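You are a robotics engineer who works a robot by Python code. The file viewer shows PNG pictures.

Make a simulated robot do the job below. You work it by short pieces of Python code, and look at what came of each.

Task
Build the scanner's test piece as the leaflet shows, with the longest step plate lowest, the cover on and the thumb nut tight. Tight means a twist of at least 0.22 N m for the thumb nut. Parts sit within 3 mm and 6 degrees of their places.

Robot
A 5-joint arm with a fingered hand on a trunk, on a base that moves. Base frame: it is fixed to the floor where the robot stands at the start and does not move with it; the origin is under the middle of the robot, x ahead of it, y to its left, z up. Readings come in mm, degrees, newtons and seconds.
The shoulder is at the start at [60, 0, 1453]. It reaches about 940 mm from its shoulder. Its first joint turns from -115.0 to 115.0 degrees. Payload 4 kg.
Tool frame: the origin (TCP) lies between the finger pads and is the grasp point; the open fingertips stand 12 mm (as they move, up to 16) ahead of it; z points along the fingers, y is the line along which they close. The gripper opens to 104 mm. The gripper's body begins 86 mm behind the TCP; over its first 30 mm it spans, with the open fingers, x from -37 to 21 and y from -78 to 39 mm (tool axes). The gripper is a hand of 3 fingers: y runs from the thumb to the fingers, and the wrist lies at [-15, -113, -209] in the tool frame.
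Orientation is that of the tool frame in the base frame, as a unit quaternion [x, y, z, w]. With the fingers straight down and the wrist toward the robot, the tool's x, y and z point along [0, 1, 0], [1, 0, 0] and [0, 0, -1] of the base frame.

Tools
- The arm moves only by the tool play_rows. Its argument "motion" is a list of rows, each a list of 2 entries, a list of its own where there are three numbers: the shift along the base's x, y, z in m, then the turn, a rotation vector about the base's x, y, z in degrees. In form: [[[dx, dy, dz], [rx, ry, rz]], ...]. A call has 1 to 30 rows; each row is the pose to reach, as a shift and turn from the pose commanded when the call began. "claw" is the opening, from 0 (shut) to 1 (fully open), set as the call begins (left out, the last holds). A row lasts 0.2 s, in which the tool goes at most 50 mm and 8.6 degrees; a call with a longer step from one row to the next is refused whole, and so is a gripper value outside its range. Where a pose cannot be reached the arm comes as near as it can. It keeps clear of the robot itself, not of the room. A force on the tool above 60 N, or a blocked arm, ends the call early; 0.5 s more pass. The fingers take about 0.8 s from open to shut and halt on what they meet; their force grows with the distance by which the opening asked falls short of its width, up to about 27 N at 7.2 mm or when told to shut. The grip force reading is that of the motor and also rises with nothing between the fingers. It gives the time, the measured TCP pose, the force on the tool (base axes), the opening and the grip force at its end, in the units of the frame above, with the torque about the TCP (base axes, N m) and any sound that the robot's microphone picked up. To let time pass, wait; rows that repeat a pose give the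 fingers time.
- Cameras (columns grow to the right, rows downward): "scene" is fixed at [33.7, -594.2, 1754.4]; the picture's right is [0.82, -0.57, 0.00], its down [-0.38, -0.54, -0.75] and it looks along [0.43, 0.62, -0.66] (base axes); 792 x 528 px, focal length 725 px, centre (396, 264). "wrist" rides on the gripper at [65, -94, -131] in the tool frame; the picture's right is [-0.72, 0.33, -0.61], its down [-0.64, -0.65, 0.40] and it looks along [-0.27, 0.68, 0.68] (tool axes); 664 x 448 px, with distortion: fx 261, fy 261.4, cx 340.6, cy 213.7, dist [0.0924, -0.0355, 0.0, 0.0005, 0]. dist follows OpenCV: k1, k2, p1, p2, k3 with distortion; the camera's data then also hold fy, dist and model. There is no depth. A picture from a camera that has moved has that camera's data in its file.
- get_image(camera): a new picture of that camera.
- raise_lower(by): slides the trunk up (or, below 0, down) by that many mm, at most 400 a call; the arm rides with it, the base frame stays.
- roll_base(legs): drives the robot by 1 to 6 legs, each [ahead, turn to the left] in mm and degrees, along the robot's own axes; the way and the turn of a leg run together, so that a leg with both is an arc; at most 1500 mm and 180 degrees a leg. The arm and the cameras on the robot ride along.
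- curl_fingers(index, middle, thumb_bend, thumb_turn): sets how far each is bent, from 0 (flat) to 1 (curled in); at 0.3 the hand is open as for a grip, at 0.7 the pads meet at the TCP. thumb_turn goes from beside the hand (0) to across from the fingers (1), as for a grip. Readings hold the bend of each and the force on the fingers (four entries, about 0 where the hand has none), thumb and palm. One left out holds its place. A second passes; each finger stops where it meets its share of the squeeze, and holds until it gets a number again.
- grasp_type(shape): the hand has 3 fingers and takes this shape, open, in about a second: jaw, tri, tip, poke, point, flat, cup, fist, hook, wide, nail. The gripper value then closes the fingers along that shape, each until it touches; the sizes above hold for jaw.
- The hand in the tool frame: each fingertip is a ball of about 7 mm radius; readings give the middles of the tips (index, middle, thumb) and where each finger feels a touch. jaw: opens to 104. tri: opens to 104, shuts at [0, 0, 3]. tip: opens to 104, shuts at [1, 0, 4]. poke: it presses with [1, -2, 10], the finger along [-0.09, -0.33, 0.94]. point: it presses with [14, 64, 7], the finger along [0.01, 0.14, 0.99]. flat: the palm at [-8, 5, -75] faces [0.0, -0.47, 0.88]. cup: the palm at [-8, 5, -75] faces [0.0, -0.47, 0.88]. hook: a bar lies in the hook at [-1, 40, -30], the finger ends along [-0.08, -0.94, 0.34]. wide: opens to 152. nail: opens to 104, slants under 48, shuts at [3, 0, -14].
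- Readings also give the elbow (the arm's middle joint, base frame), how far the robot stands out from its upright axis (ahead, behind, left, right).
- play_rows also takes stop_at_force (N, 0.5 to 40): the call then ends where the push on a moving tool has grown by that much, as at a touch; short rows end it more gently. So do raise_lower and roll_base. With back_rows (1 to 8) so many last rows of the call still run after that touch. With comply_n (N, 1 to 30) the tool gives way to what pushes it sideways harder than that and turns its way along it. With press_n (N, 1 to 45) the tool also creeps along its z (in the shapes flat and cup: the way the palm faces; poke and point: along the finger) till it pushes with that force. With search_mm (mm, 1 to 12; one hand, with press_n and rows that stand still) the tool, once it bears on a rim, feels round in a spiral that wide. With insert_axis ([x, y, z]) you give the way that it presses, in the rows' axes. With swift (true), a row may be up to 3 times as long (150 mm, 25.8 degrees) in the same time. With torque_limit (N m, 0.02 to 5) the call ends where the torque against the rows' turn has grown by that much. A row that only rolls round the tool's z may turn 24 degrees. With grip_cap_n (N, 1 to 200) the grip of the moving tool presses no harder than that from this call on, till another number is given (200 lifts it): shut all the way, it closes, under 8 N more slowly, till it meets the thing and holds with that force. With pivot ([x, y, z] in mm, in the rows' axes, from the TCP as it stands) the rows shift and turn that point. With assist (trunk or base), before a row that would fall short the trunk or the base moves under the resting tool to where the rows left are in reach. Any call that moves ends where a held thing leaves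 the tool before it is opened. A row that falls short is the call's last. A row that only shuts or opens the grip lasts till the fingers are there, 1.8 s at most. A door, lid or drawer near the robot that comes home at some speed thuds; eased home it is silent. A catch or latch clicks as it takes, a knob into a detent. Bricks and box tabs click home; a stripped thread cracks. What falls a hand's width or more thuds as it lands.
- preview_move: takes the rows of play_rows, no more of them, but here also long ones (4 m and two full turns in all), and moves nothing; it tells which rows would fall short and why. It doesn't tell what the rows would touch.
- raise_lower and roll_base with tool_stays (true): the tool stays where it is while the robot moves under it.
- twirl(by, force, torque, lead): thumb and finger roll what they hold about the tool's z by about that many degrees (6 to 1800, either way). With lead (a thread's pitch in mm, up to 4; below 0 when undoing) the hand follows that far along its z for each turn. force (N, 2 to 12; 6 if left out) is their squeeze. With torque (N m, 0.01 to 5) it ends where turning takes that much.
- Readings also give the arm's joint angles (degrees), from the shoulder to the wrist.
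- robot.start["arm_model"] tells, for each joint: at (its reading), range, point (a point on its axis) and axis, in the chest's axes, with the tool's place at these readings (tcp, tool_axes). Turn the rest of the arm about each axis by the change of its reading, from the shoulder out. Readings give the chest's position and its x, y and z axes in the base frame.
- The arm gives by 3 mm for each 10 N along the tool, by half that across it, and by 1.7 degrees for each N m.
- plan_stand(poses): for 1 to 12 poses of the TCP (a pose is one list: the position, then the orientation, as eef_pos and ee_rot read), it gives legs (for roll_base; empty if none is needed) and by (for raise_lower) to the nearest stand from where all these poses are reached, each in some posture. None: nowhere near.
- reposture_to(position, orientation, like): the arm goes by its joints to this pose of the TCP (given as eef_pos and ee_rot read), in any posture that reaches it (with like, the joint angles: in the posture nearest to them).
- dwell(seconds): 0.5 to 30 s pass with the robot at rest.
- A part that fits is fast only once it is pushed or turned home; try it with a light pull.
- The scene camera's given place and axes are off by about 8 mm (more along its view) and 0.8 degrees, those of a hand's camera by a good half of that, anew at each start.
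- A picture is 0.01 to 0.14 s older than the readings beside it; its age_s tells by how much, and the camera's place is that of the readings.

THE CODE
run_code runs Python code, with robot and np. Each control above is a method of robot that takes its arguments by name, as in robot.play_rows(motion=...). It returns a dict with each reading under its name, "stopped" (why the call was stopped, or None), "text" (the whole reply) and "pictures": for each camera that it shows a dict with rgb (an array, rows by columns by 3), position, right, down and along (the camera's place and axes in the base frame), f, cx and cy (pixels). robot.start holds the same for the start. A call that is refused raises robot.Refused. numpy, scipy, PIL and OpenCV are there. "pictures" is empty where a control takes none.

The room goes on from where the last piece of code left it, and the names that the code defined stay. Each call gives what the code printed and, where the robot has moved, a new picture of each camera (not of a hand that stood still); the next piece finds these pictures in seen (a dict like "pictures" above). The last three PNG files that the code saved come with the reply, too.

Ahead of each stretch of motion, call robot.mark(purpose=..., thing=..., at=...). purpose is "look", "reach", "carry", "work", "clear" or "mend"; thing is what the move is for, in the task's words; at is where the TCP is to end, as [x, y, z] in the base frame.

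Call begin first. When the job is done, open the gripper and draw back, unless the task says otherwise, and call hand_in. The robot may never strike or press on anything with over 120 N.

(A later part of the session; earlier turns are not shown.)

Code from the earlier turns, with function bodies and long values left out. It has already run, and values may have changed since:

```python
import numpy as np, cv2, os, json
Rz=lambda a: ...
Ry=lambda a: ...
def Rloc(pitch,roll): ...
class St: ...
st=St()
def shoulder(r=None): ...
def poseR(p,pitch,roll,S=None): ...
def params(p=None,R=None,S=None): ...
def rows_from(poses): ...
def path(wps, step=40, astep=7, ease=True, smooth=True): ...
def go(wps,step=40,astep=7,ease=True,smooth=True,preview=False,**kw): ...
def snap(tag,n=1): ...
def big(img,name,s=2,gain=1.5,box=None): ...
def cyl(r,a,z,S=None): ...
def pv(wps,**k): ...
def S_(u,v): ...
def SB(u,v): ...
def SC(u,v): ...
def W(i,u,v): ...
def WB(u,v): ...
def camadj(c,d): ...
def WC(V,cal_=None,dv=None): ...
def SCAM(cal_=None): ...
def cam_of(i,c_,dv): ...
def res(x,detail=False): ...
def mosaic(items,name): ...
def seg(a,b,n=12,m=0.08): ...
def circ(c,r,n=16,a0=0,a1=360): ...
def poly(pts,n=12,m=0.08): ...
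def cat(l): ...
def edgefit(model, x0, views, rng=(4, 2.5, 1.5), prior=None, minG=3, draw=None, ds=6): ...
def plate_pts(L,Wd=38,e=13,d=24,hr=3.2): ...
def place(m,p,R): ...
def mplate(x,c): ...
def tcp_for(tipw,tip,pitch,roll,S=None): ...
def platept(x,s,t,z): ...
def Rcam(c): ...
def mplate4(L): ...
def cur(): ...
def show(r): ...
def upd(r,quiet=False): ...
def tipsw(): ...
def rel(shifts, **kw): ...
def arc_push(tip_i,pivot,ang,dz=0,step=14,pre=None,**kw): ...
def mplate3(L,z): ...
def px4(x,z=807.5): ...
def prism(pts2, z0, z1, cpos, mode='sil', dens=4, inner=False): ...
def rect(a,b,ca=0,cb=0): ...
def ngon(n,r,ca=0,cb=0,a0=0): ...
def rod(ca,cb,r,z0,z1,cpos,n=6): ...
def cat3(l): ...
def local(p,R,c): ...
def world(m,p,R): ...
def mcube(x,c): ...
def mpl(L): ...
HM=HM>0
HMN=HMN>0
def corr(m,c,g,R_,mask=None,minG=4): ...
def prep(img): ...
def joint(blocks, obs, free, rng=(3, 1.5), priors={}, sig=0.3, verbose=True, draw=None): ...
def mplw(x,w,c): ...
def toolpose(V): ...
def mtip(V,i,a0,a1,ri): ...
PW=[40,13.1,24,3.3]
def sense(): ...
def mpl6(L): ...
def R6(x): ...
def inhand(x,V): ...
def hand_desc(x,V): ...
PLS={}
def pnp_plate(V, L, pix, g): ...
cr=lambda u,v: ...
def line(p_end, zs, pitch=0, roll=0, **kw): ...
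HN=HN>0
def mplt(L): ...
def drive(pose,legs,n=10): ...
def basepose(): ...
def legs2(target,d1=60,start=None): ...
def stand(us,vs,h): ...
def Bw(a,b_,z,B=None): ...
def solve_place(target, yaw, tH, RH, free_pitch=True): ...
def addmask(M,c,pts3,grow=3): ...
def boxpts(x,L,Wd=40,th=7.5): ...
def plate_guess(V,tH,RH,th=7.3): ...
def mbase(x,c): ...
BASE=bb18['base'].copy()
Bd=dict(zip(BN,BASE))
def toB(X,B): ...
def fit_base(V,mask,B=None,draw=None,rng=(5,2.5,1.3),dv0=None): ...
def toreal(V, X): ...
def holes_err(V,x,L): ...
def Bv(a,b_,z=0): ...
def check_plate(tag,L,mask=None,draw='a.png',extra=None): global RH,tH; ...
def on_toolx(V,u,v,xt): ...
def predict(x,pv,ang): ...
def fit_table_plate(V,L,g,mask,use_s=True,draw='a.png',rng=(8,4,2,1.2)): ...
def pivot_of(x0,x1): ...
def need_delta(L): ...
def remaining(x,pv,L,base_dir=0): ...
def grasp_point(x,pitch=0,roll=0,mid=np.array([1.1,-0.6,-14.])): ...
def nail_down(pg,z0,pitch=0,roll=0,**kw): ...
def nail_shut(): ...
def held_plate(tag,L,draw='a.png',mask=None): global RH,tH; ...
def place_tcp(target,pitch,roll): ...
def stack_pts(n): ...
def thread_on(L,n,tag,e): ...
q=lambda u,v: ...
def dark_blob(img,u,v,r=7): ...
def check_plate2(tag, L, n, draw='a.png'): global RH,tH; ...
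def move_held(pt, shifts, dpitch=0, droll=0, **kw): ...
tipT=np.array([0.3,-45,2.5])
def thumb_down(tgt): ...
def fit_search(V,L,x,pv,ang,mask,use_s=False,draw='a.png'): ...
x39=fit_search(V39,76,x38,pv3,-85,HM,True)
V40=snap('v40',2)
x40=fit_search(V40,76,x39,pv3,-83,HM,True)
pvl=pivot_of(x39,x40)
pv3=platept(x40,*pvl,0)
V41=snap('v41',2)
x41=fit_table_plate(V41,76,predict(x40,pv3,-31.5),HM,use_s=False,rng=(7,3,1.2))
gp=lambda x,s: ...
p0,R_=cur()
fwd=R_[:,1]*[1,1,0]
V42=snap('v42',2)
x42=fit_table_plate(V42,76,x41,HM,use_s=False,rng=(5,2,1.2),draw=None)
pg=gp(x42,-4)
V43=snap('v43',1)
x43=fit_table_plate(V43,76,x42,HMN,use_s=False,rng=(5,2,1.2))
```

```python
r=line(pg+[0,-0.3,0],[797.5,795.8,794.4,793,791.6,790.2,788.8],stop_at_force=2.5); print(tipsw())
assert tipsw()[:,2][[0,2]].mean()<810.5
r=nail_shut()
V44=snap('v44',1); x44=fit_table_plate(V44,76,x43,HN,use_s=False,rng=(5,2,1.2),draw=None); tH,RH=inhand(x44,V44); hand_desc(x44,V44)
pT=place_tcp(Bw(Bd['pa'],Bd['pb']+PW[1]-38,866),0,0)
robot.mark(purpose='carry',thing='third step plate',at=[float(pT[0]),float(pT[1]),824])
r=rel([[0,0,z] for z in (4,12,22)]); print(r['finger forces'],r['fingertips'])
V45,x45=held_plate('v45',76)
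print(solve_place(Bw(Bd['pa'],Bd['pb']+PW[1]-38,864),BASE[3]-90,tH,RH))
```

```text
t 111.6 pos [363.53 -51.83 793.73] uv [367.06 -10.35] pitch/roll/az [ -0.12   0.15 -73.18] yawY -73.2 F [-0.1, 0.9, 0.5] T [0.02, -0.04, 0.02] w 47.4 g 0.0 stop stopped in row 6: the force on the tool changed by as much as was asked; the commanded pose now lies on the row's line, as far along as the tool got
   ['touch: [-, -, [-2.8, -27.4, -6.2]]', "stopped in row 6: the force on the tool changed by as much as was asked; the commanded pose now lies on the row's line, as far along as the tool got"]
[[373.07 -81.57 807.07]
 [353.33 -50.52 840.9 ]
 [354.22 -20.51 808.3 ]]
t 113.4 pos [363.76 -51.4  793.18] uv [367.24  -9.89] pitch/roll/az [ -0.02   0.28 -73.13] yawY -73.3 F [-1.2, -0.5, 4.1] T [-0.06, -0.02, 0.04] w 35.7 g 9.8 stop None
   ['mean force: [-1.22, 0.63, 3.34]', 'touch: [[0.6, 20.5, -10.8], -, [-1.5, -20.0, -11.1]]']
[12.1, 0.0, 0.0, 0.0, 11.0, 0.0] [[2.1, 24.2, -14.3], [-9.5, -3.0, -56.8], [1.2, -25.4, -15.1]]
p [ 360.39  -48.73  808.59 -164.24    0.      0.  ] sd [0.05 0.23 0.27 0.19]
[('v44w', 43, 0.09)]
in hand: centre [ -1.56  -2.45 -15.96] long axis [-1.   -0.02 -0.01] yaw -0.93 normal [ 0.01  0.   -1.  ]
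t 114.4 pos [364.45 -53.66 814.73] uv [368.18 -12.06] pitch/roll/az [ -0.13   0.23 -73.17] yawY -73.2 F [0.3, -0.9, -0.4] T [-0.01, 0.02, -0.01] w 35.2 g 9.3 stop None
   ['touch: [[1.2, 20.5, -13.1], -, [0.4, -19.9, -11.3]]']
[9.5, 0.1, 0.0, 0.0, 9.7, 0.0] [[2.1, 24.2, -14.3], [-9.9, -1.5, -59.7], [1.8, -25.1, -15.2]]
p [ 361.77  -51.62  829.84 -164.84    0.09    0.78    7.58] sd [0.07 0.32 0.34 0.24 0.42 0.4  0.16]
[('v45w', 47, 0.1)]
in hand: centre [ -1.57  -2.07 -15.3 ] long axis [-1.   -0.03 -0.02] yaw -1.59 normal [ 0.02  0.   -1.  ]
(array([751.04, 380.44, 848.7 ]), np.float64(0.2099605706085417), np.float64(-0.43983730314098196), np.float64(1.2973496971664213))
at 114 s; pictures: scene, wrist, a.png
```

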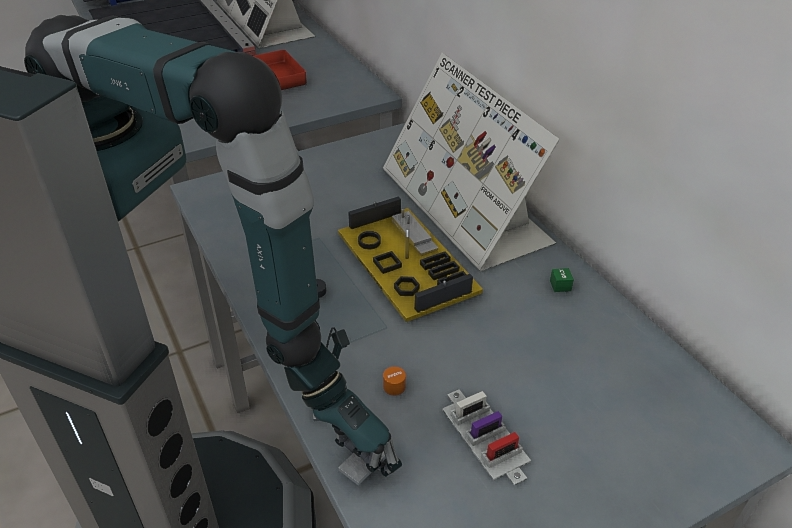

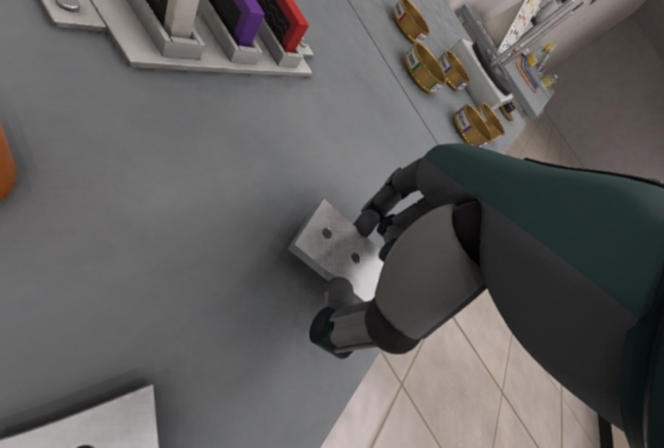

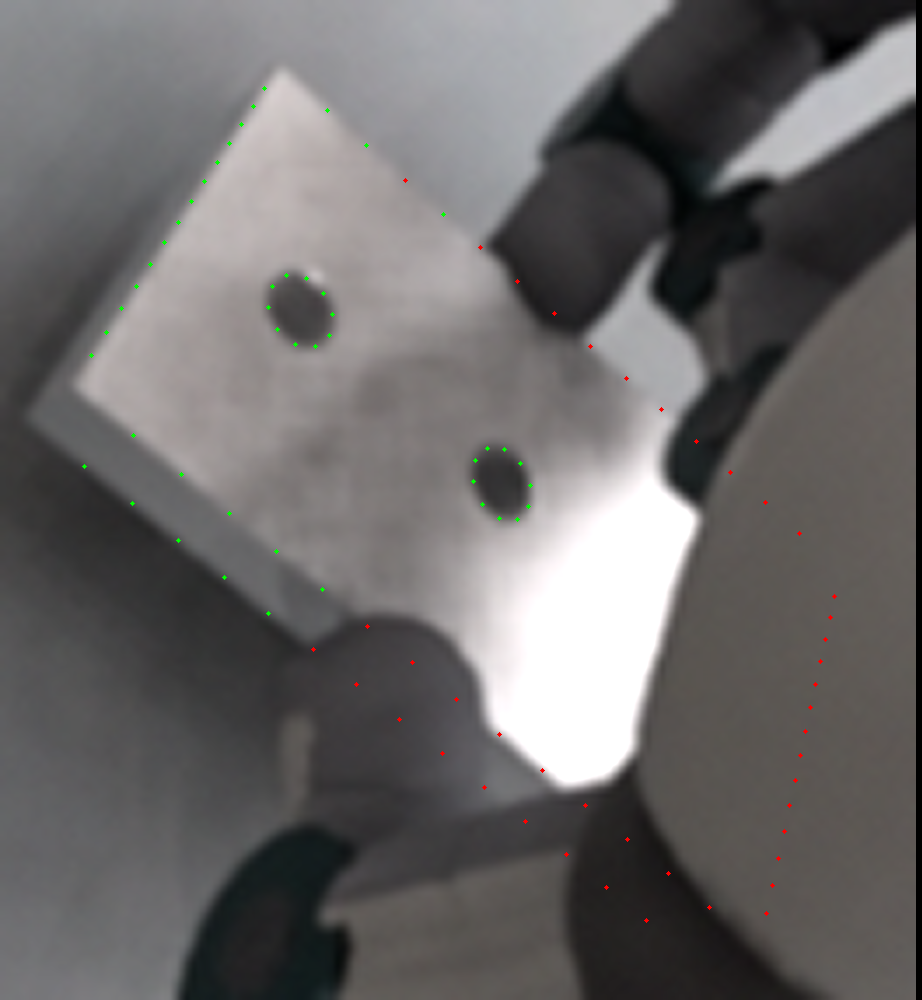

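```python
pT=place_tcp(Bw(Bd['pa'],Bd['pb']+PW[1]-38,868),0,0)
w=[([395,-15,865],0,0),([560,200,905],0,0),([720,362,903],0,0),(pT+[-3,-1,20],0,0),(pT,0,0)]
r=go(w)
st.dv=np.array([1,1,0,0,0,0.])
V46,x46,e=check_plate2('v46',76,2)
```

```text
t 118.6 pos [751.49 382.19 852.66] uv [703.39 464.8 ] pitch/roll/az [ 0.08  0.12 -5.14] yawY -5.2 F [-0.4, 0.7, -0.5] T [0.02, 0.01, -0.02] w 34.8 g 10.7 stop None
   ['touch: [[0.9, 20.5, -12.5], -, [-0.1, -20.0, -11.4]]']
p [749.19 380.44 866.99 -96.89  -1.57  -0.89   7.49] sd [0.31 0.21 0.38 0.3  0.55 0.42 0.15]
[('v46w', 44, 0.1)]
in hand: centre [ -1.68  -1.59 -14.76] long axis [-1.   -0.03 -0.03] yaw -1.60 normal [ 0.03 -0.02 -1.  ]
dv_v46 [ 1.01  1.7  -0.67  0.17 -0.04 -0.05] sd [0.19 0.14 0.13 0.05 0.05 0.03]
[('v46w', 131, 0.11)]
holes minus pins (a,b,height of underside) [-0.36 -0.12 43.74] [-0.45 -0.12 44.33] yaw err -0.22
at 119 s; pictures: scene, wrist, a.png
```

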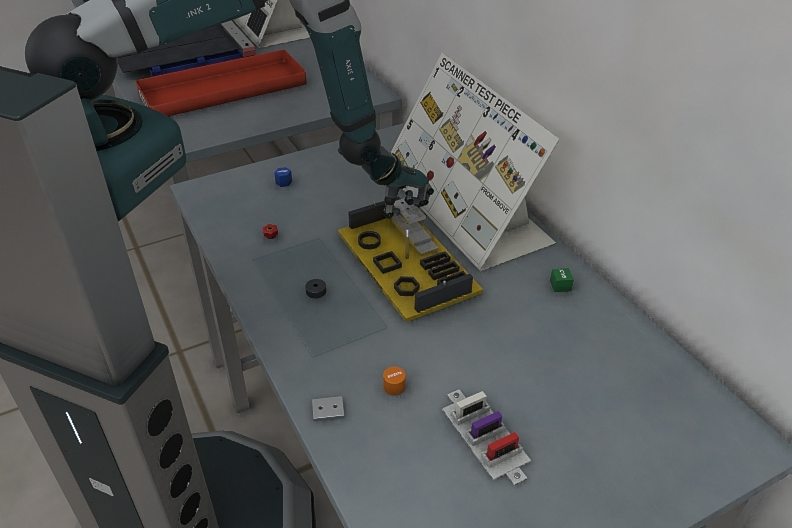

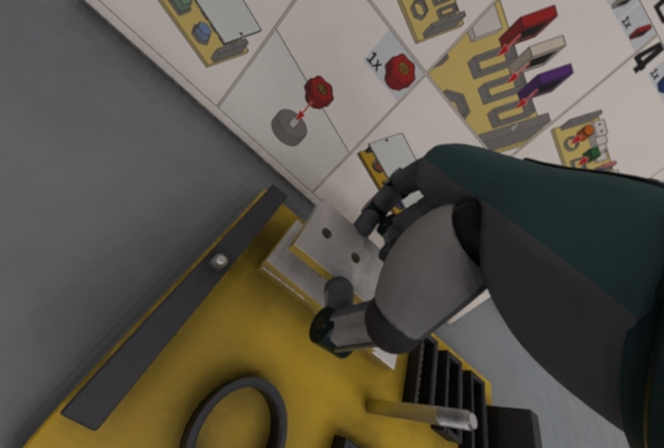

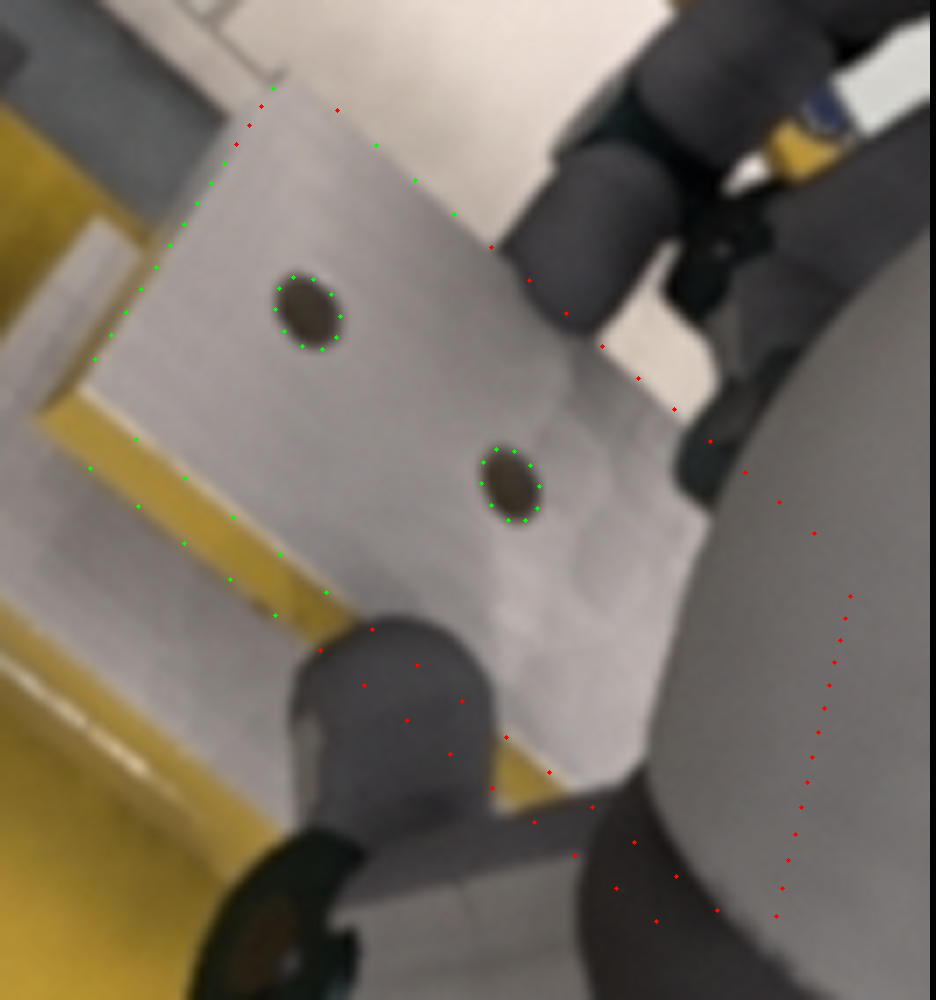

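```python
BIAS=np.array([0.2,0.45,0])
def thread_on(L,n,tag,e):
    m=e.mean(0)-BIAS; r=rel([Bv(-m[0],-m[1],-(m[2]-36.5)/2),Bv(-m[0],-m[1],-(m[2]-36.5))])
    V,x,e=check_plate2(tag+'a',L,n,draw=None); m=e.mean(0)-BIAS
    if np.hypot(m[0],m[1])>1.8: return V,x,e,False
    r=rel([Bv(-m[0],-m[1],-z) for z in (1,3,5,7,9,11)],stop_at_force=4)
    V,x,e=check_plate2(tag+'b',L,n); return V,x,e,True
V47,x47,e,ok=thread_on(76,2,'v47',e)
```

```text
t 119.2 pos [750.16 381.23 844.12] uv [702.18 463.69] pitch/roll/az [ 0.09  0.02 -5.25] yawY -5.3 F [0.5, -0.9, -1.9] T [0.03, 0.01, -0.02] w 34.8 g 9.9 stop None
   ['touch: [[0.5, 20.2, -12.8], -, [0.0, -20.1, -10.7]]']
p [747.92 379.79 859.2  -96.43  -0.99  -0.94   7.5 ] sd [0.29 0.18 0.35 0.25 0.48 0.39 0.14]
[('v47aw', 46, 0.1)]
in hand: centre [ -1.56  -1.72 -14.87] long axis [-1.   -0.02 -0.02] yaw -1.18 normal [ 0.02 -0.02 -1.  ]
dv_v47a [ 0.41  1.38  0.33  0.11 -0.02  0.01] sd [0.19 0.13 0.14 0.04 0.05 0.04]
[('v47aw', 130, 0.12)]
holes minus pins (a,b,height of underside) [-1.16 -0.59 35.24] [-1.09 -0.58 35.58] yaw err 0.16
t 120.8 pos [751.68 382.66 833.02] uv [703.53 465.29] pitch/roll/az [ 0.1   0.15 -5.11] yawY -5.2 F [0.1, -1.4, -1.0] T [0.02, 0.04, -0.04] w 34.8 g 10.4 stop None
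   ['touch: [[0.8, 20.4, -12.1], -, [-0.3, -20.2, -11.4]]']
p [749.39 381.38 848.25 -96.34   0.14  -1.19   7.49] sd [0.35 0.22 0.43 0.3  0.55 0.42 0.15]
[('v47bw', 45, 0.1)]
in hand: centre [ -1.71  -1.75 -14.82] long axis [-1.   -0.02  0.  ] yaw -1.12 normal [-0.   -0.02 -1.  ]
dv_v47b [ 0.64  1.93  0.94  0.08  0.06 -0.06] sd [0.19 0.12 0.15 0.05 0.05 0.04]
[('v47bw', 121, 0.15)]
holes minus pins (a,b,height of underside) [ 0.28  0.4  24.4 ] [ 0.39  0.4  24.31] yaw err 0.26
at 121 s; pictures: scene, wrist, a.png
```

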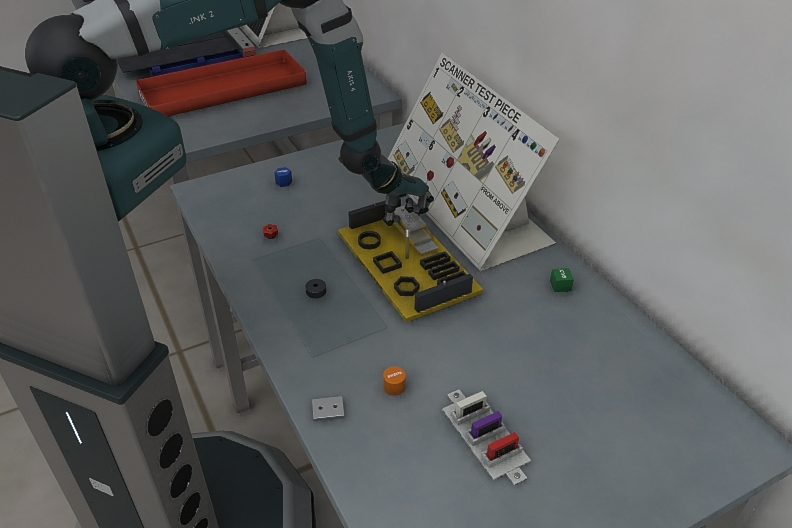

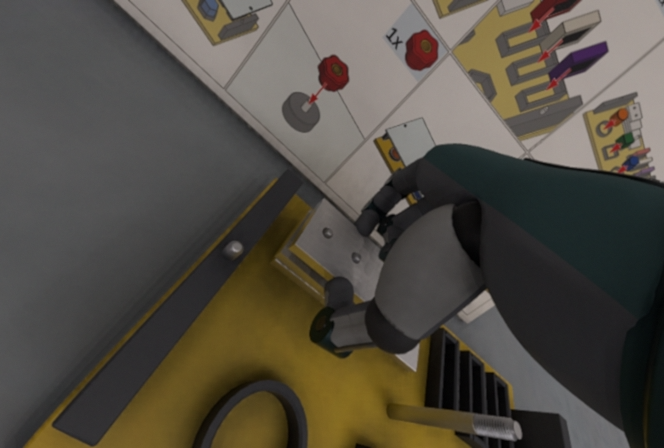

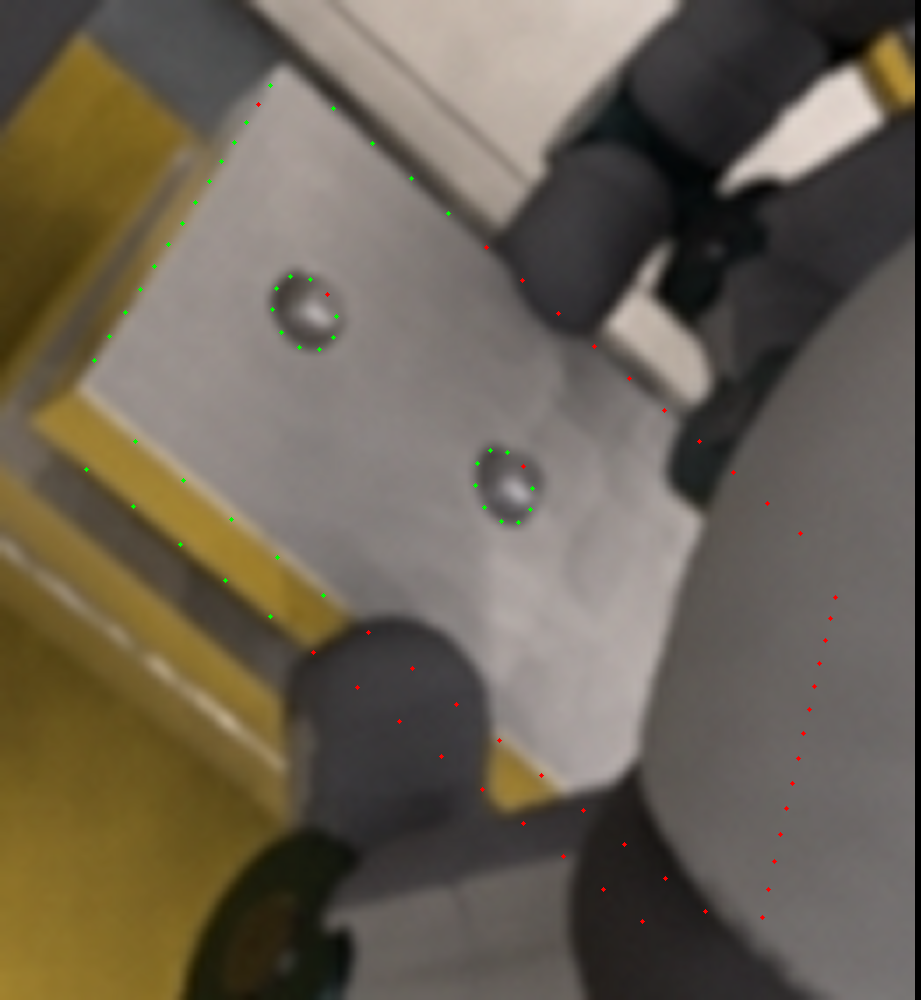

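```python
r=rel([Bv(0,0,-z) for z in (3,6,7.5,9,10.5,12)],stop_at_force=3.5)
V48,x48,e=check_plate2('v48',76,2,draw=None)
assert e[:,2].max()<17.5
robot.mark(purpose='clear',thing='third step plate',at=[745,380,890])
r=rel([[0,0,0],[0,0,0.5],[0,0,6],[0,0,22],[-1,0,44],[-7,-2,66]],claw=0.46)
V49=snap('v49',1); big(V49['w']['rgb'],'a.png',4,box=(180,150,430,370))
pS=tcp_for(platept(PLS[4],17,-34,824),tipT,12,0); print(pS)
robot.mark(purpose='reach',thing='shortest step plate',at=[float(pS[0]),float(pS[1]),821])
w=[([705,345,922],2,0),([560,180,912],7,0),(pS+[22,18,42],11,0),(pS,12,0)]
t=pv(w); print(t); assert t.startswith('every')
r=go(w,claw=0.72); print(r['joint angles'],tipsw())
V50=snap('v50',2); x50=fit_table_plate(V50,50,PLS[4],HM,use_s=False,rng=(8,3,1.2),draw='b.png')
print('thumb in plate',Rz(-x50[3])[:2,:2]@(tipsw()[2][:2]-x50[:2]))
```

```text
t 122.9 pos [752.68 382.49 823.48] uv [704.54 465.24] pitch/roll/az [ 0.09  0.16 -5.09] yawY -5.2 F [-0.4, -0.8, 0.8] T [0.02, 0.03, -0.01] w 35.0 g 9.3 stop stopped in row 6: the force on the tool changed by as much as was asked; the commanded pose now lies on the row's line, as far along as the tool got
   ['touch: [[0.4, 20.2, -11.9], -, [-0.1, -20.0, -10.4]]', "stopped in row 6: the force on the tool changed by as much as was asked; the commanded pose now lies on the row's line, as far along as the tool got"]
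p [750.18 380.97 839.18 -96.17   0.27  -0.94   7.53] sd [0.4  0.22 0.47 0.27 0.53 0.41 0.2 ]
[('v48w', 40, 0.1)]
in hand: centre [ -1.6   -1.72 -15.05] long axis [-1.   -0.02  0.01] yaw -0.87 normal [-0.   -0.01 -1.  ]
dv_v48 [ 0.21  2.02  1.06  0.14  0.04 -0.07] sd [0.12 0.11 0.1  0.05 0.04 0.03]
[('v48w', 124, 0.15)]
holes minus pins (a,b,height of underside) [ 0.97  0.44 14.99] [ 1.17  0.44 14.85] yaw err 0.49
t 125.2 pos [745.22 379.81 888.05] uv [697.44 461.73] pitch/roll/az [ 0.22 -0.17 -5.46] yawY -5.3 F [-0.7, 0.1, -0.1] T [-0.02, -0.05, 0.03] w 48.5 g 0.1 stop None
[386.26  -2.61 835.8 ]
every row is in reach
t 128.8 pos [385.35  -0.43 836.43] uv [382.93  43.19] pitch/roll/az [ 11.82   0.23 -68.71] yawY -68.7 F [0.2, 0.2, -0.5] T [-0.01, 0.0, -0.03] w 76.5 g 0.0 stop None
[100.6, 75.6, 0.0, 116.4, 0.0, -60.8, 0.3] [[401.07 -41.07 842.07]
 [371.62   8.43 882.13]
 [368.6   40.75 824.26]]
p [371.07  78.44 806.46 -26.77   0.     0.  ] sd [0.04 0.1  0.2  0.12]
[('v50w', 51, 0.1)]
thumb in plate [ 14.77 -34.76]
at 129 s; pictures: scene, wrist, a.png, b.png
```

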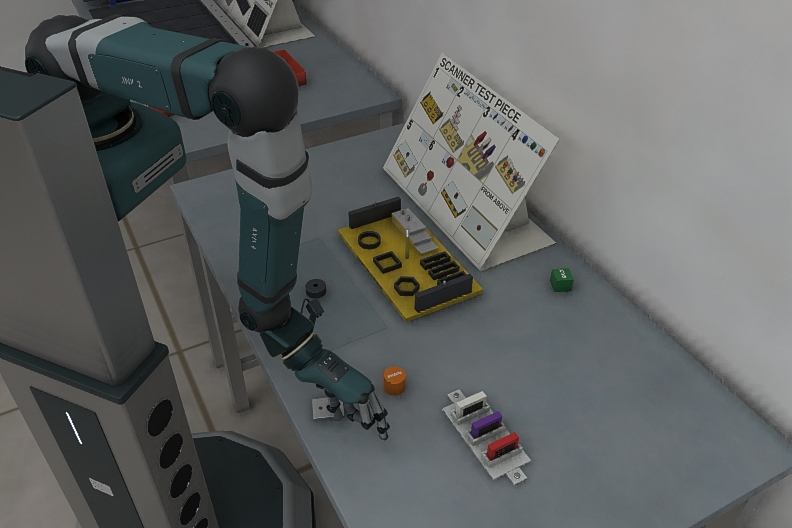

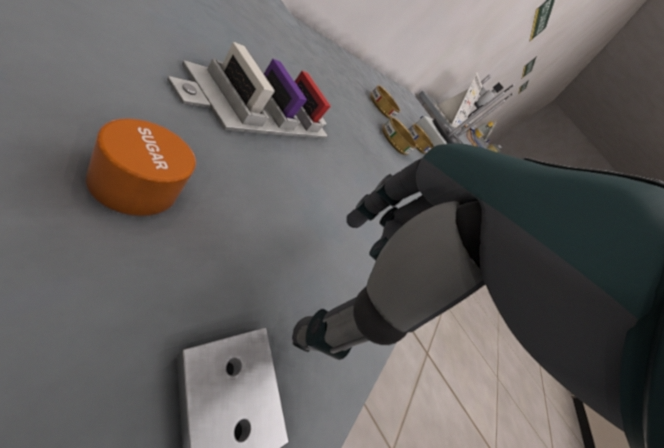

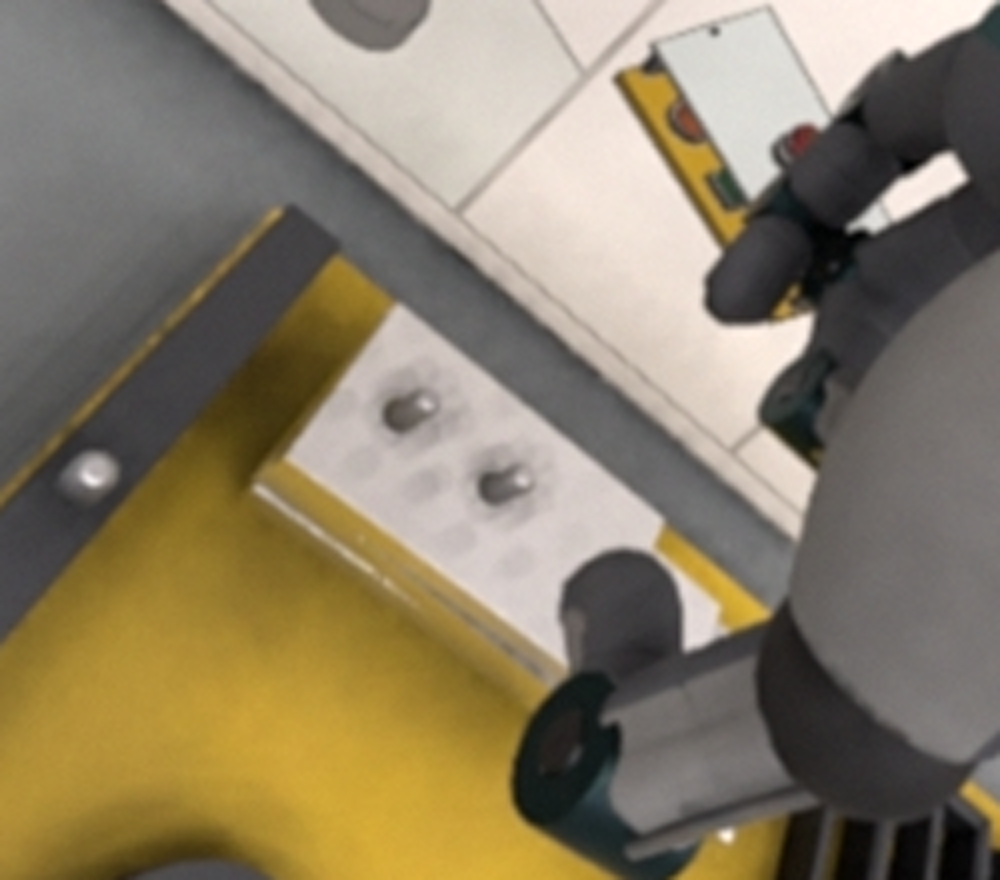

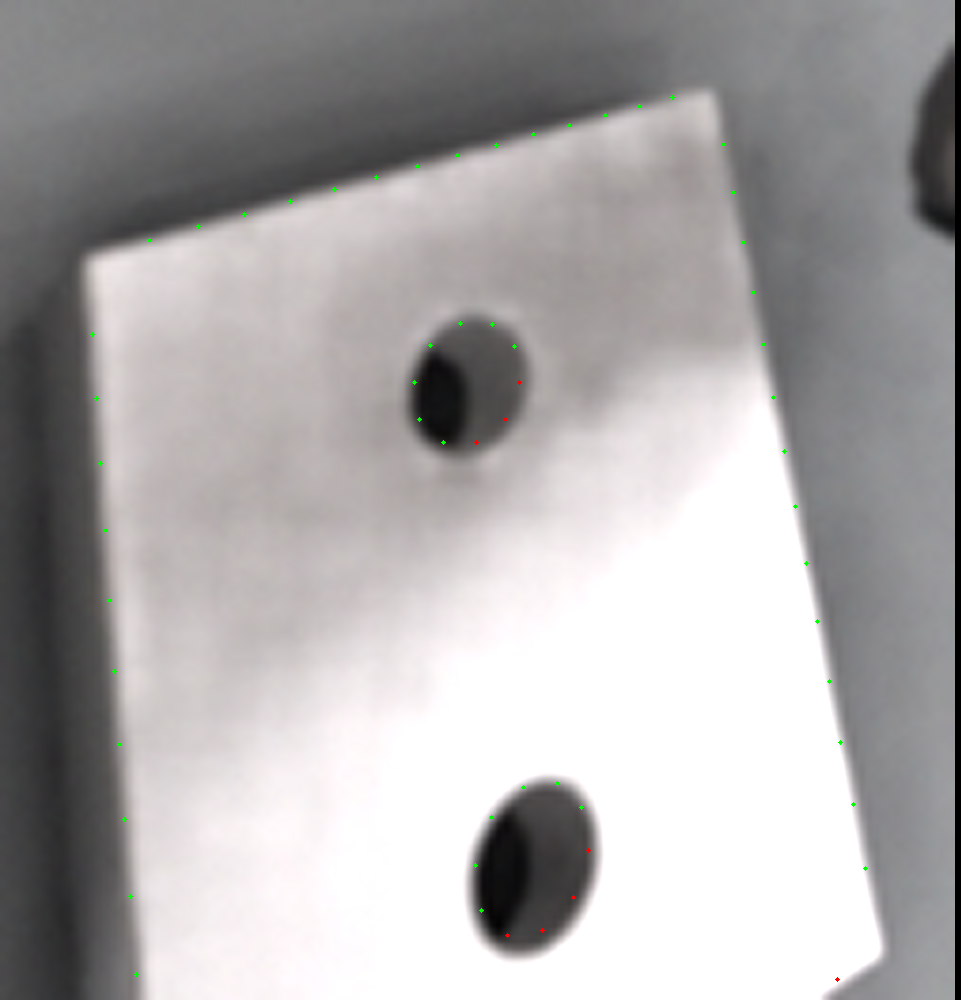

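```python
PW[3]=3.55
r=thumb_down(platept(x50,16.5,-33,0))
tp=Rz(-x50[3])[:2,:2]@(tipsw()[2][:2]-x50[:2]); print('thumb in plate',tp)
robot.mark(purpose='work',thing='shortest step plate',at=[418,25,823])
pv4=platept(x50,-22,3,0)
r=arc_push(2,pv4,34,dz=2.6,pre=Rz(x50[3])@[0,-28.5-tp[1],0],step=10)
V51=snap('v51',2)
x51=fit_search(V51,50,x50,pv4,33,HM,False); pvl=pivot_of(x50,x51); print(pvl,'thumb in plate',Rz(-x51[3])[:2,:2]@(tipsw()[2][:2]-x51[:2]),tipsw()[2])
print(need_delta(50),remaining(x51,platept(x51,*pvl,0),50))
```

```text
t 131.1 pos [387.28  -0.32 821.82] uv [384.82  43.53] pitch/roll/az [ 12.    -0.35 -68.43] yawY -68.0 F [0.2, -0.4, 0.4] T [-0.02, -0.02, -0.01] w 76.4 g 0.0 stop stopped in row 9: the force on the tool changed by as much as was asked; the commanded pose now lies on the row's line, as far along as the tool got
   ['touch: [-, -, [3.9, -51.0, 10.7]]', "stopped in row 9: the force on the tool changed by as much as was asked; the commanded pose now lies on the row's line, as far along as the tool got"]
[371.17  39.77 809.57]
thumb in plate [ 17.51 -34.48]
t 132.6 pos [414.77  25.18 824.08] uv [409.25  71.97] pitch/roll/az [ 12.01  -0.12 -63.89] yawY -63.7 F [0.0, 0.3, -0.3] T [-0.01, 0.0, -0.01] w 76.5 g 0.1 stop None
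p [375.57  93.66 807.63   0.96   0.     0.  ] sd [0.06 0.1  0.17 0.12]
[('v51w', 53, 0.19)]
[-33.06   2.04] thumb in plate [ 19.63 -30.06] [395.69  63.93 811.83]
-2.4319038925321967 (np.float64(22.66428682788566), array([373.58, 106.53, 807.63,  23.62,   0.  ,   0.  ]))
at 133 s; pictures: scene, wrist, a.png
```

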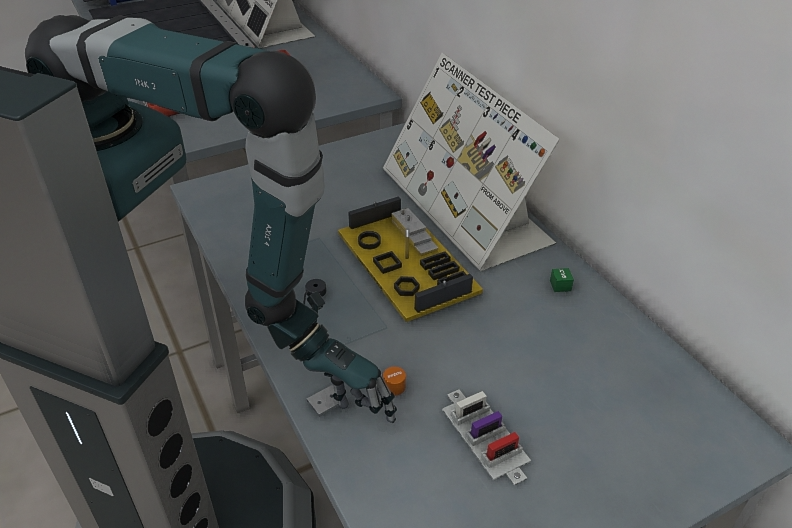

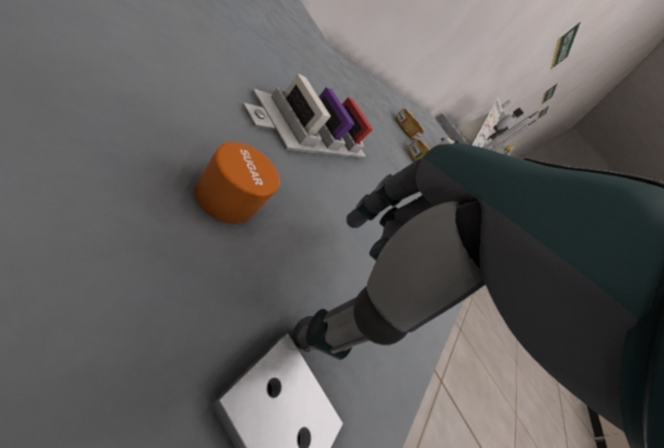

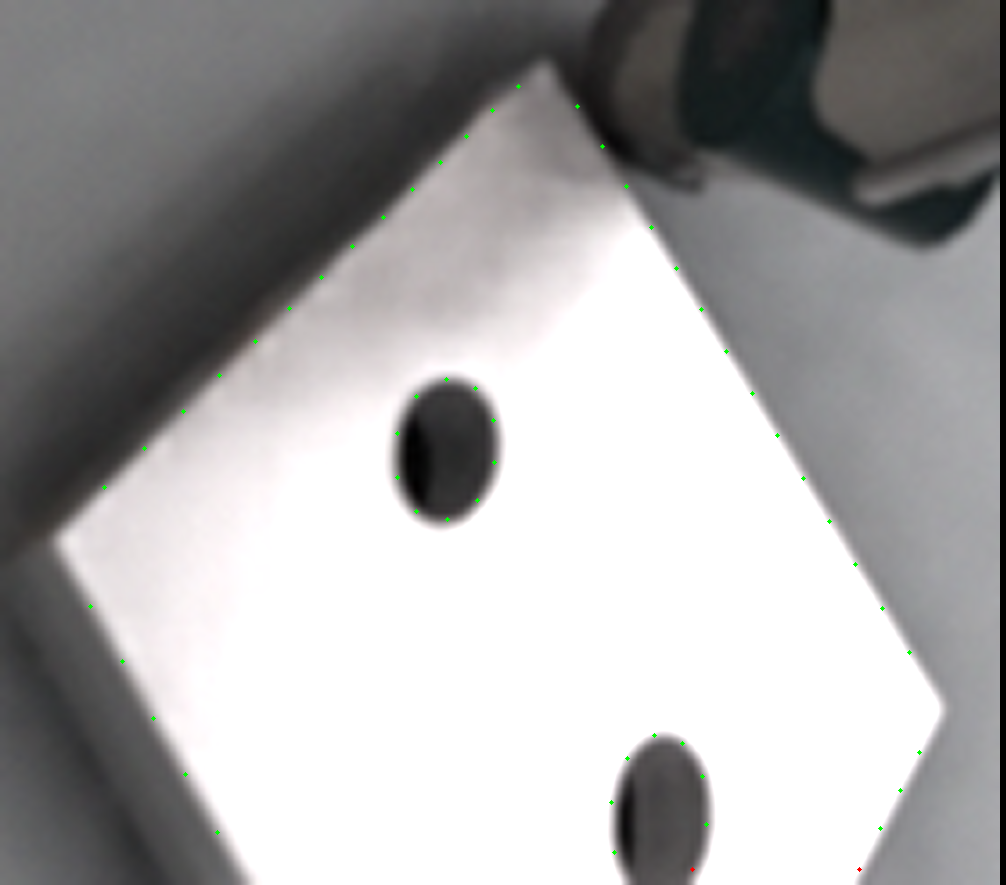

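```python
pv4=platept(x51,-31,2,0)
r=arc_push(2,pv4,22.0,step=9)
V52=snap('v52',2)
x52=fit_table_plate(V52,50,predict(x51,pv4,22),HM,use_s=False,rng=(10,4,1.2)); print(remaining(x52,platept(x52,*pvl,0),50),tipsw()[2],'thumb in plate',Rz(-x52[3])[:2,:2]@(tipsw()[2][:2]-x52[:2]))
pg=gp(x52,0); print(pv([(np.r_[pg[:2],835],0,0),(pg,0,0)]))
```

```text
t 133.8 pos [424.33  46.76 824.31] uv [416.31  94.5 ] pitch/roll/az [ 12.    -0.18 -61.45] yawY -61.2 F [-0.1, -0.7, 0.6] T [0.02, 0.02, 0.02] w 76.5 g 0.1 stop None
p [373.79 104.51 808.08  24.3    0.     0.  ] sd [0.06 0.13 0.18 0.13]
[('v52w', 55, 0.1)]
(np.float64(-0.8108981244696452), array([373.95, 104.07, 808.08,  23.49,   0.  ,   0.  ])) [403.6   84.67 812.06] thumb in plate [ 19.01 -30.36]
every row is in reach
at 134 s; pictures: scene, wrist, a.png
```

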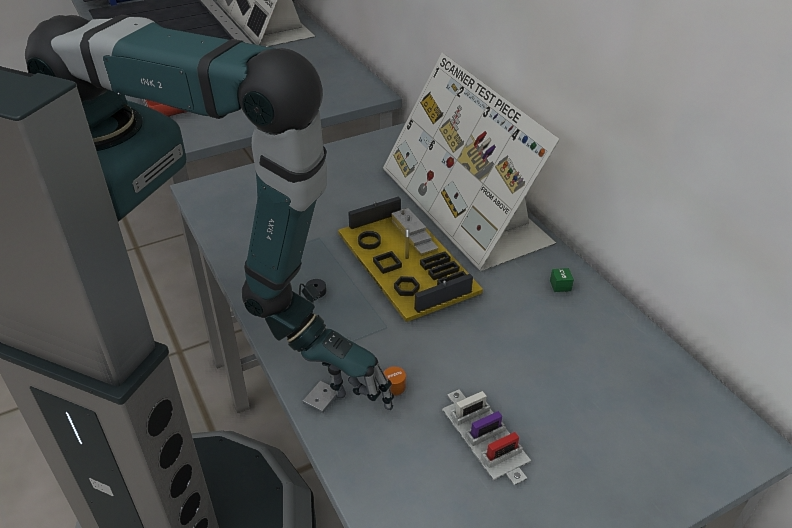

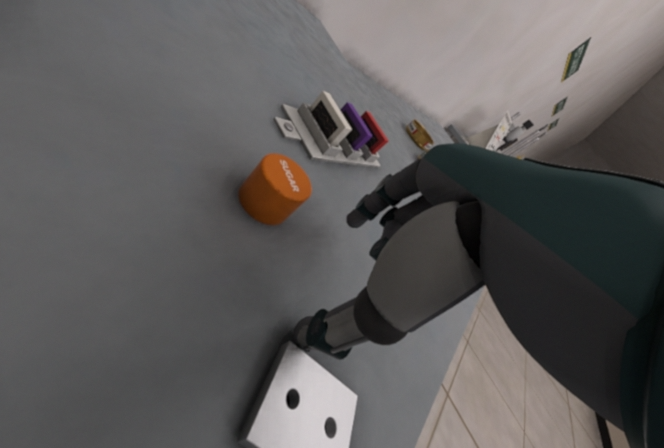

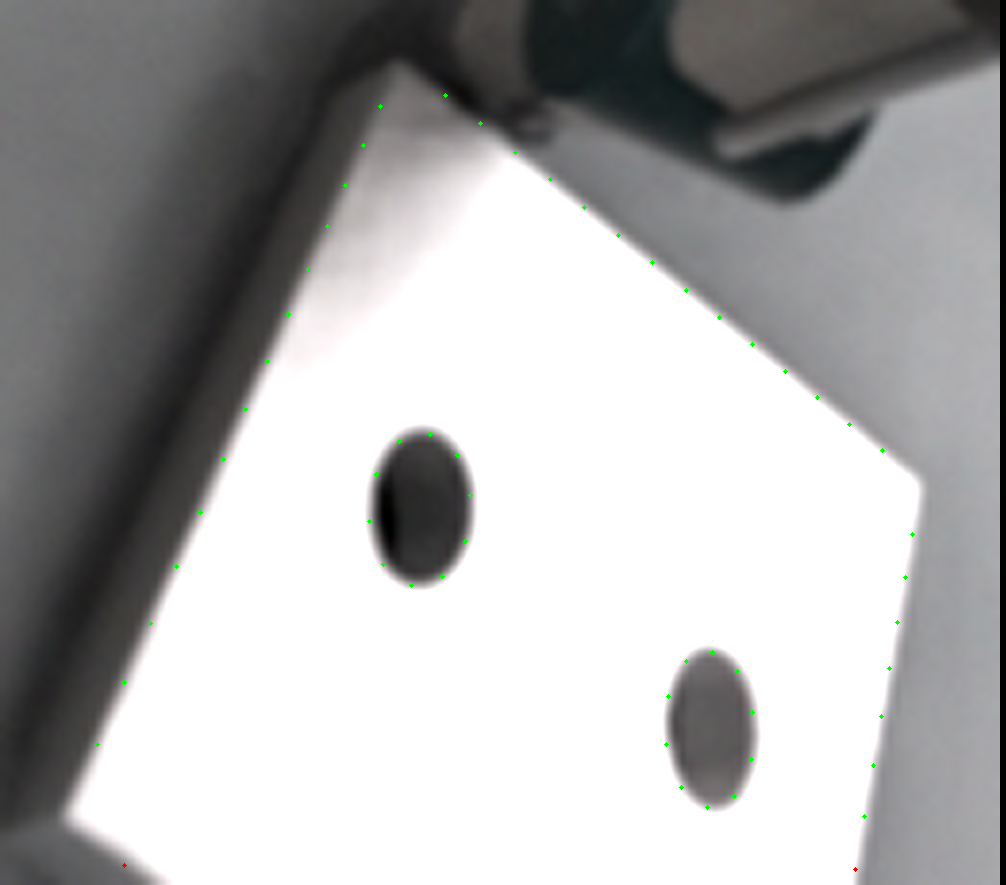

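```python
x52[3]-=180
pg=gp(x52,0); robot.mark(purpose='reach',thing='shortest step plate',at=list(map(float,pg)))
p0,R_=cur(); fwd=R_[:,1]*[1,1,0]
r=go([(p0+fwd*2+[0,0,13],11,0),(np.r_[(p0[:2]+pg[:2])/2,838],5,0),(np.r_[pg[:2],829],0,0)],step=24,astep=5)
V53=snap('v53',2); x53=fit_table_plate(V53,50,x52,HM,use_s=False,rng=(5,2,1.2),draw=None)
pg=gp(x53,0); print(pg)
z0=cur()[0][2]
r=line(pg,[z0-1,z0-4,z0-10,z0-18,z0-26],claw=0.46)
r=line(pg,[pg[2]+d for d in (5,2.5,0.8,-0.6,-2,-3.4,-4.8)],stop_at_force=2.5); print(tipsw())
V54=snap('v54',1); x54=fit_table_plate(V54,50,x53,HMN,use_s=False,rng=(5,2,1.2),draw=None); hand_desc(x54,V54)
tH,RH=inhand(x54,V54)
assert tipsw()[:,2][[0,2]].mean()<810.5 and abs(tH[1]+1)<3 and tH[2]<-13
r=nail_shut()
pT=place_tcp(Bw(Bd['pa'],Bd['pb']-12,866),0,0)
robot.mark(purpose='carry',thing='shortest step plate',at=[float(pT[0]),float(pT[1]),831])
r=rel([[0,0,z] for z in (4,12,22)]); print(r['finger forces'],r['fingertips'])
tH[1]=-2
V55,x55=held_plate('v55',50)
print(solve_place(Bw(Bd['pa'],Bd['pb']-12,864),BASE[3]-90,tH,RH))
```

```text
t 135.3 pos [373.37 103.76 828.28] uv [359.23 145.36] pitch/roll/az [  0.19  -0.22 -64.34] yawY -64.0 F [0.3, 1.0, 0.1] T [0.01, 0.01, 0.03] w 76.5 g 0.1 stop None
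p [ 373.4   104.52  808.66 -155.69    0.      0.  ] sd [0.05 0.18 0.24 0.18]
[('v53w', 65, 0.1)]
[372.67 103.5  793.7 ]
t 136.8 pos [371.89 103.84 801.85] uv [357.75 145.27] pitch/roll/az [ -0.12   0.31 -64.56] yawY -64.7 F [-0.4, 0.1, -0.1] T [0.01, -0.02, -0.04] w 47.5 g 0.1 stop None
t 138.4 pos [372.77 102.36 793.84] uv [358.78 143.9 ] pitch/roll/az [  0.14  -0.45 -64.58] yawY -64.0 F [-0.3, 0.3, 0.3] T [0.02, 0.02, 0.02] w 47.5 g 0.1 stop stopped in row 6: the force on the tool changed by as much as was asked; the commanded pose now lies on the row's line, as far along as the tool got
   ['touch: [-, -, [-2.8, -25.8, -7.0]]', "stopped in row 6: the force on the tool changed by as much as was asked; the commanded pose now lies on the row's line, as far along as the tool got"]
[[386.6   74.44 807.52]
 [362.76 101.62 841.33]
 [359.12 130.79 807.66]]
p [ 373.9   104.04  808.46 -155.43    0.      0.  ] sd [0.04 0.19 0.21 0.17]
[('v54w', 59, 0.1)]
in hand: centre [  2.79  -0.58 -14.39] long axis [-1.   -0.02 -0.  ] yaw -1.42 normal [ 0.  0. -1.]
t 140.2 pos [373.   102.55 793.29] uv [359.   144.11] pitch/roll/az [  0.2   -0.36 -64.45] yawY -64.0 F [-0.9, 0.7, 3.2] T [0.0, -0.04, 0.01] w 35.4 g 10.0 stop None
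   ['mean force: [-0.64, 0.3, 3.01]', 'touch: [[1.8, 20.5, -11.0], -, [-1.3, -20.4, -11.0]]']
[11.8, 0.0, 0.0, 0.0, 10.7, 0.0] [[1.9, 23.8, -13.8], [-9.8, -3.3, -56.1], [1.9, -26.5, -14.6]]
t 141.1 pos [372.79 103.94 814.03] uv [358.63 145.47] pitch/roll/az [  0.14  -0.28 -64.39] yawY -64.0 F [-0.4, -0.4, -0.3] T [-0.03, 0.02, 0.02] w 34.6 g 10.4 stop None
   ['touch: [[1.3, 19.8, -12.9], -, [0.2, -19.5, -11.0]]']
[9.6, 0.0, 0.1, 0.0, 9.6, 0.1] [[1.9, 23.8, -13.8], [-9.3, -2.8, -59.4], [1.9, -26.5, -14.6]]
p [ 374.13  108.11  828.74 -155.43   -0.31    0.75    7.24] sd [0.06 0.41 0.43 0.26 0.47 0.35 0.17]
[('v55w', 49, 0.11)]
in hand: centre [  3.13  -1.79 -14.69] long axis [-1.   -0.02 -0.02] yaw -1.38 normal [ 0.01  0.   -1.  ]
(array([751.82, 388.78, 849.29]), np.float64(0.1996628032437396), np.float64(0.8071343735876944), np.float64(0.36979823366660064))
at 141 s; pictures: scene, wrist, a.png
```

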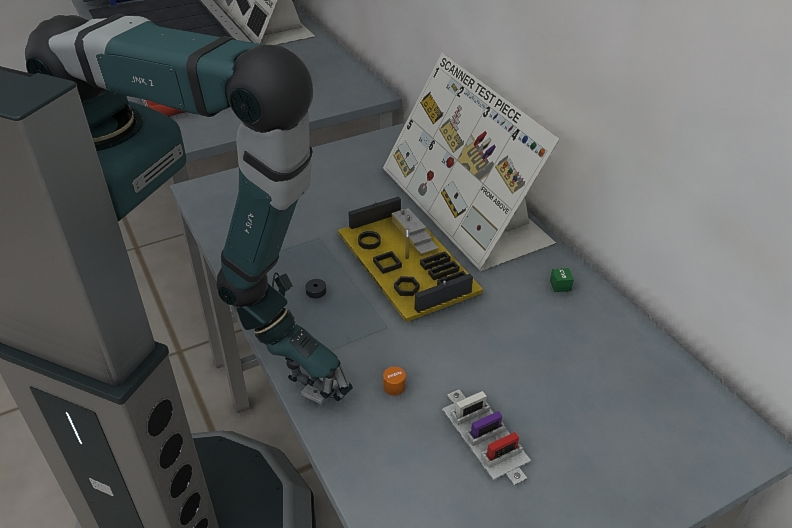

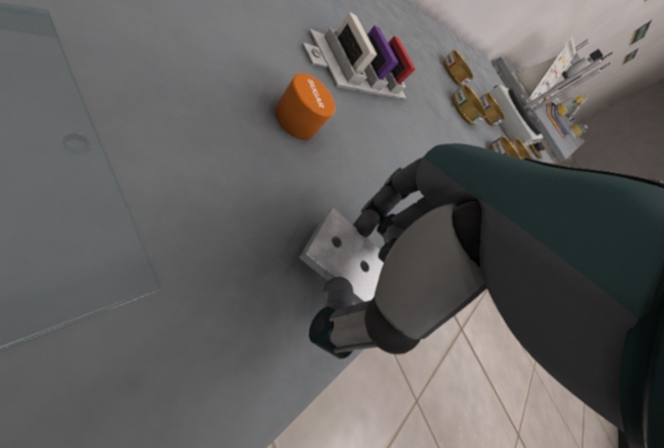

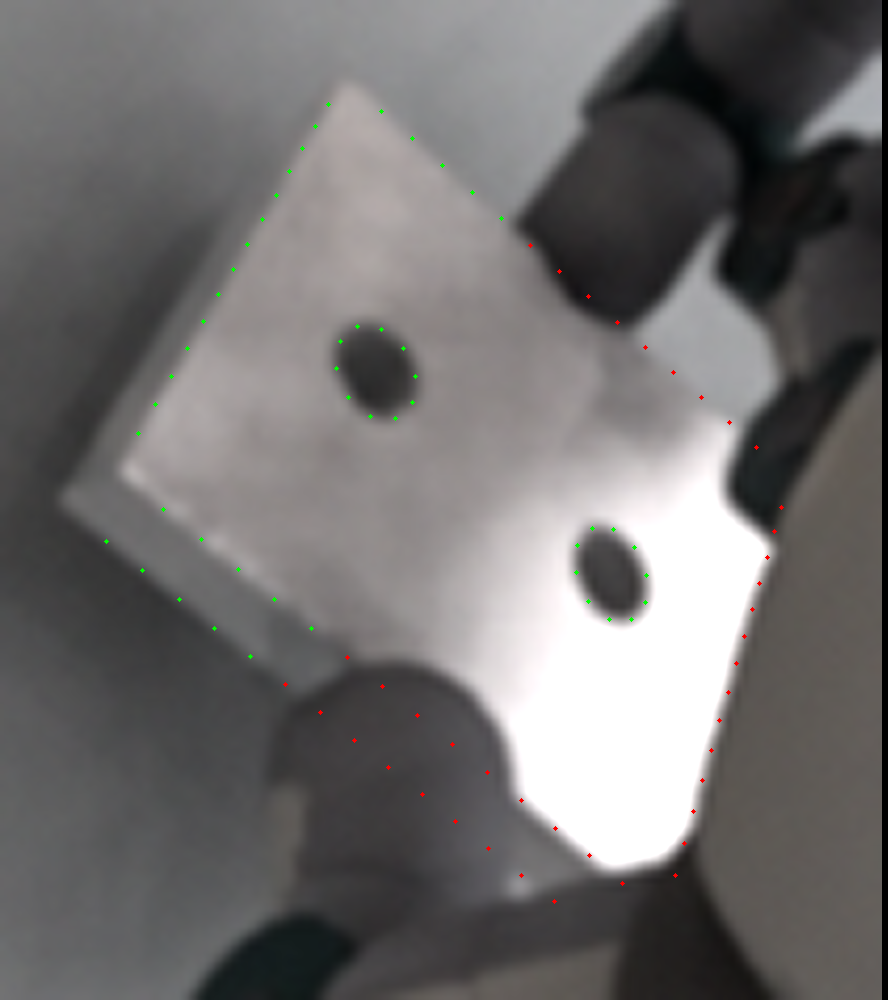

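```python
pT=place_tcp(Bw(Bd['pa']+0.5,Bd['pb']-12+0.6,868),0,0.6)
w=[([430,125,855],0,0),([575,255,903],0,0),([718,372,903],0,0.4),(pT+[-3,-1,20],0,0.6),(pT,0,0.6)]
t=pv(w); print(t); assert t.startswith('every')
r=go(w)
st.dv=np.array([1,1,0,0,0,0.])
V56,x56,e=check_plate2('v56',50,3)
```

```text
every row is in reach
t 144.6 pos [753.92 387.15 852.83] uv [705.25 470.01] pitch/roll/az [-0.16  0.44 -4.66] yawY -5.0 F [0.2, -0.2, -0.5] T [0.03, -0.03, 0.02] w 34.5 g 10.1 stop None
   ['touch: [[0.5, 20.8, -11.5], -, [-1.1, -20.3, -11.3]]']
p [752.2  390.26 866.62 -94.74  -1.84  -0.29   7.4 ] sd [0.39 0.29 0.51 0.31 0.55 0.44 0.16]
[('v56w', 46, 0.17)]
in hand: centre [  2.45  -1.38 -13.95] long axis [-1.    0.   -0.04] yaw 0.24 normal [ 0.04 -0.01 -1.  ]
dv_v56 [1.68 2.25 0.3  0.08 0.01 0.03] sd [0.17 0.14 0.12 0.04 0.04 0.03]
[('v56w', 129, 0.18)]
holes minus pins (a,b,height of underside) [ 1.36 -4.41 43.23] [ 2.11 -4.39 43.97] yaw err 1.81
at 145 s; pictures: scene, wrist, a.png
```

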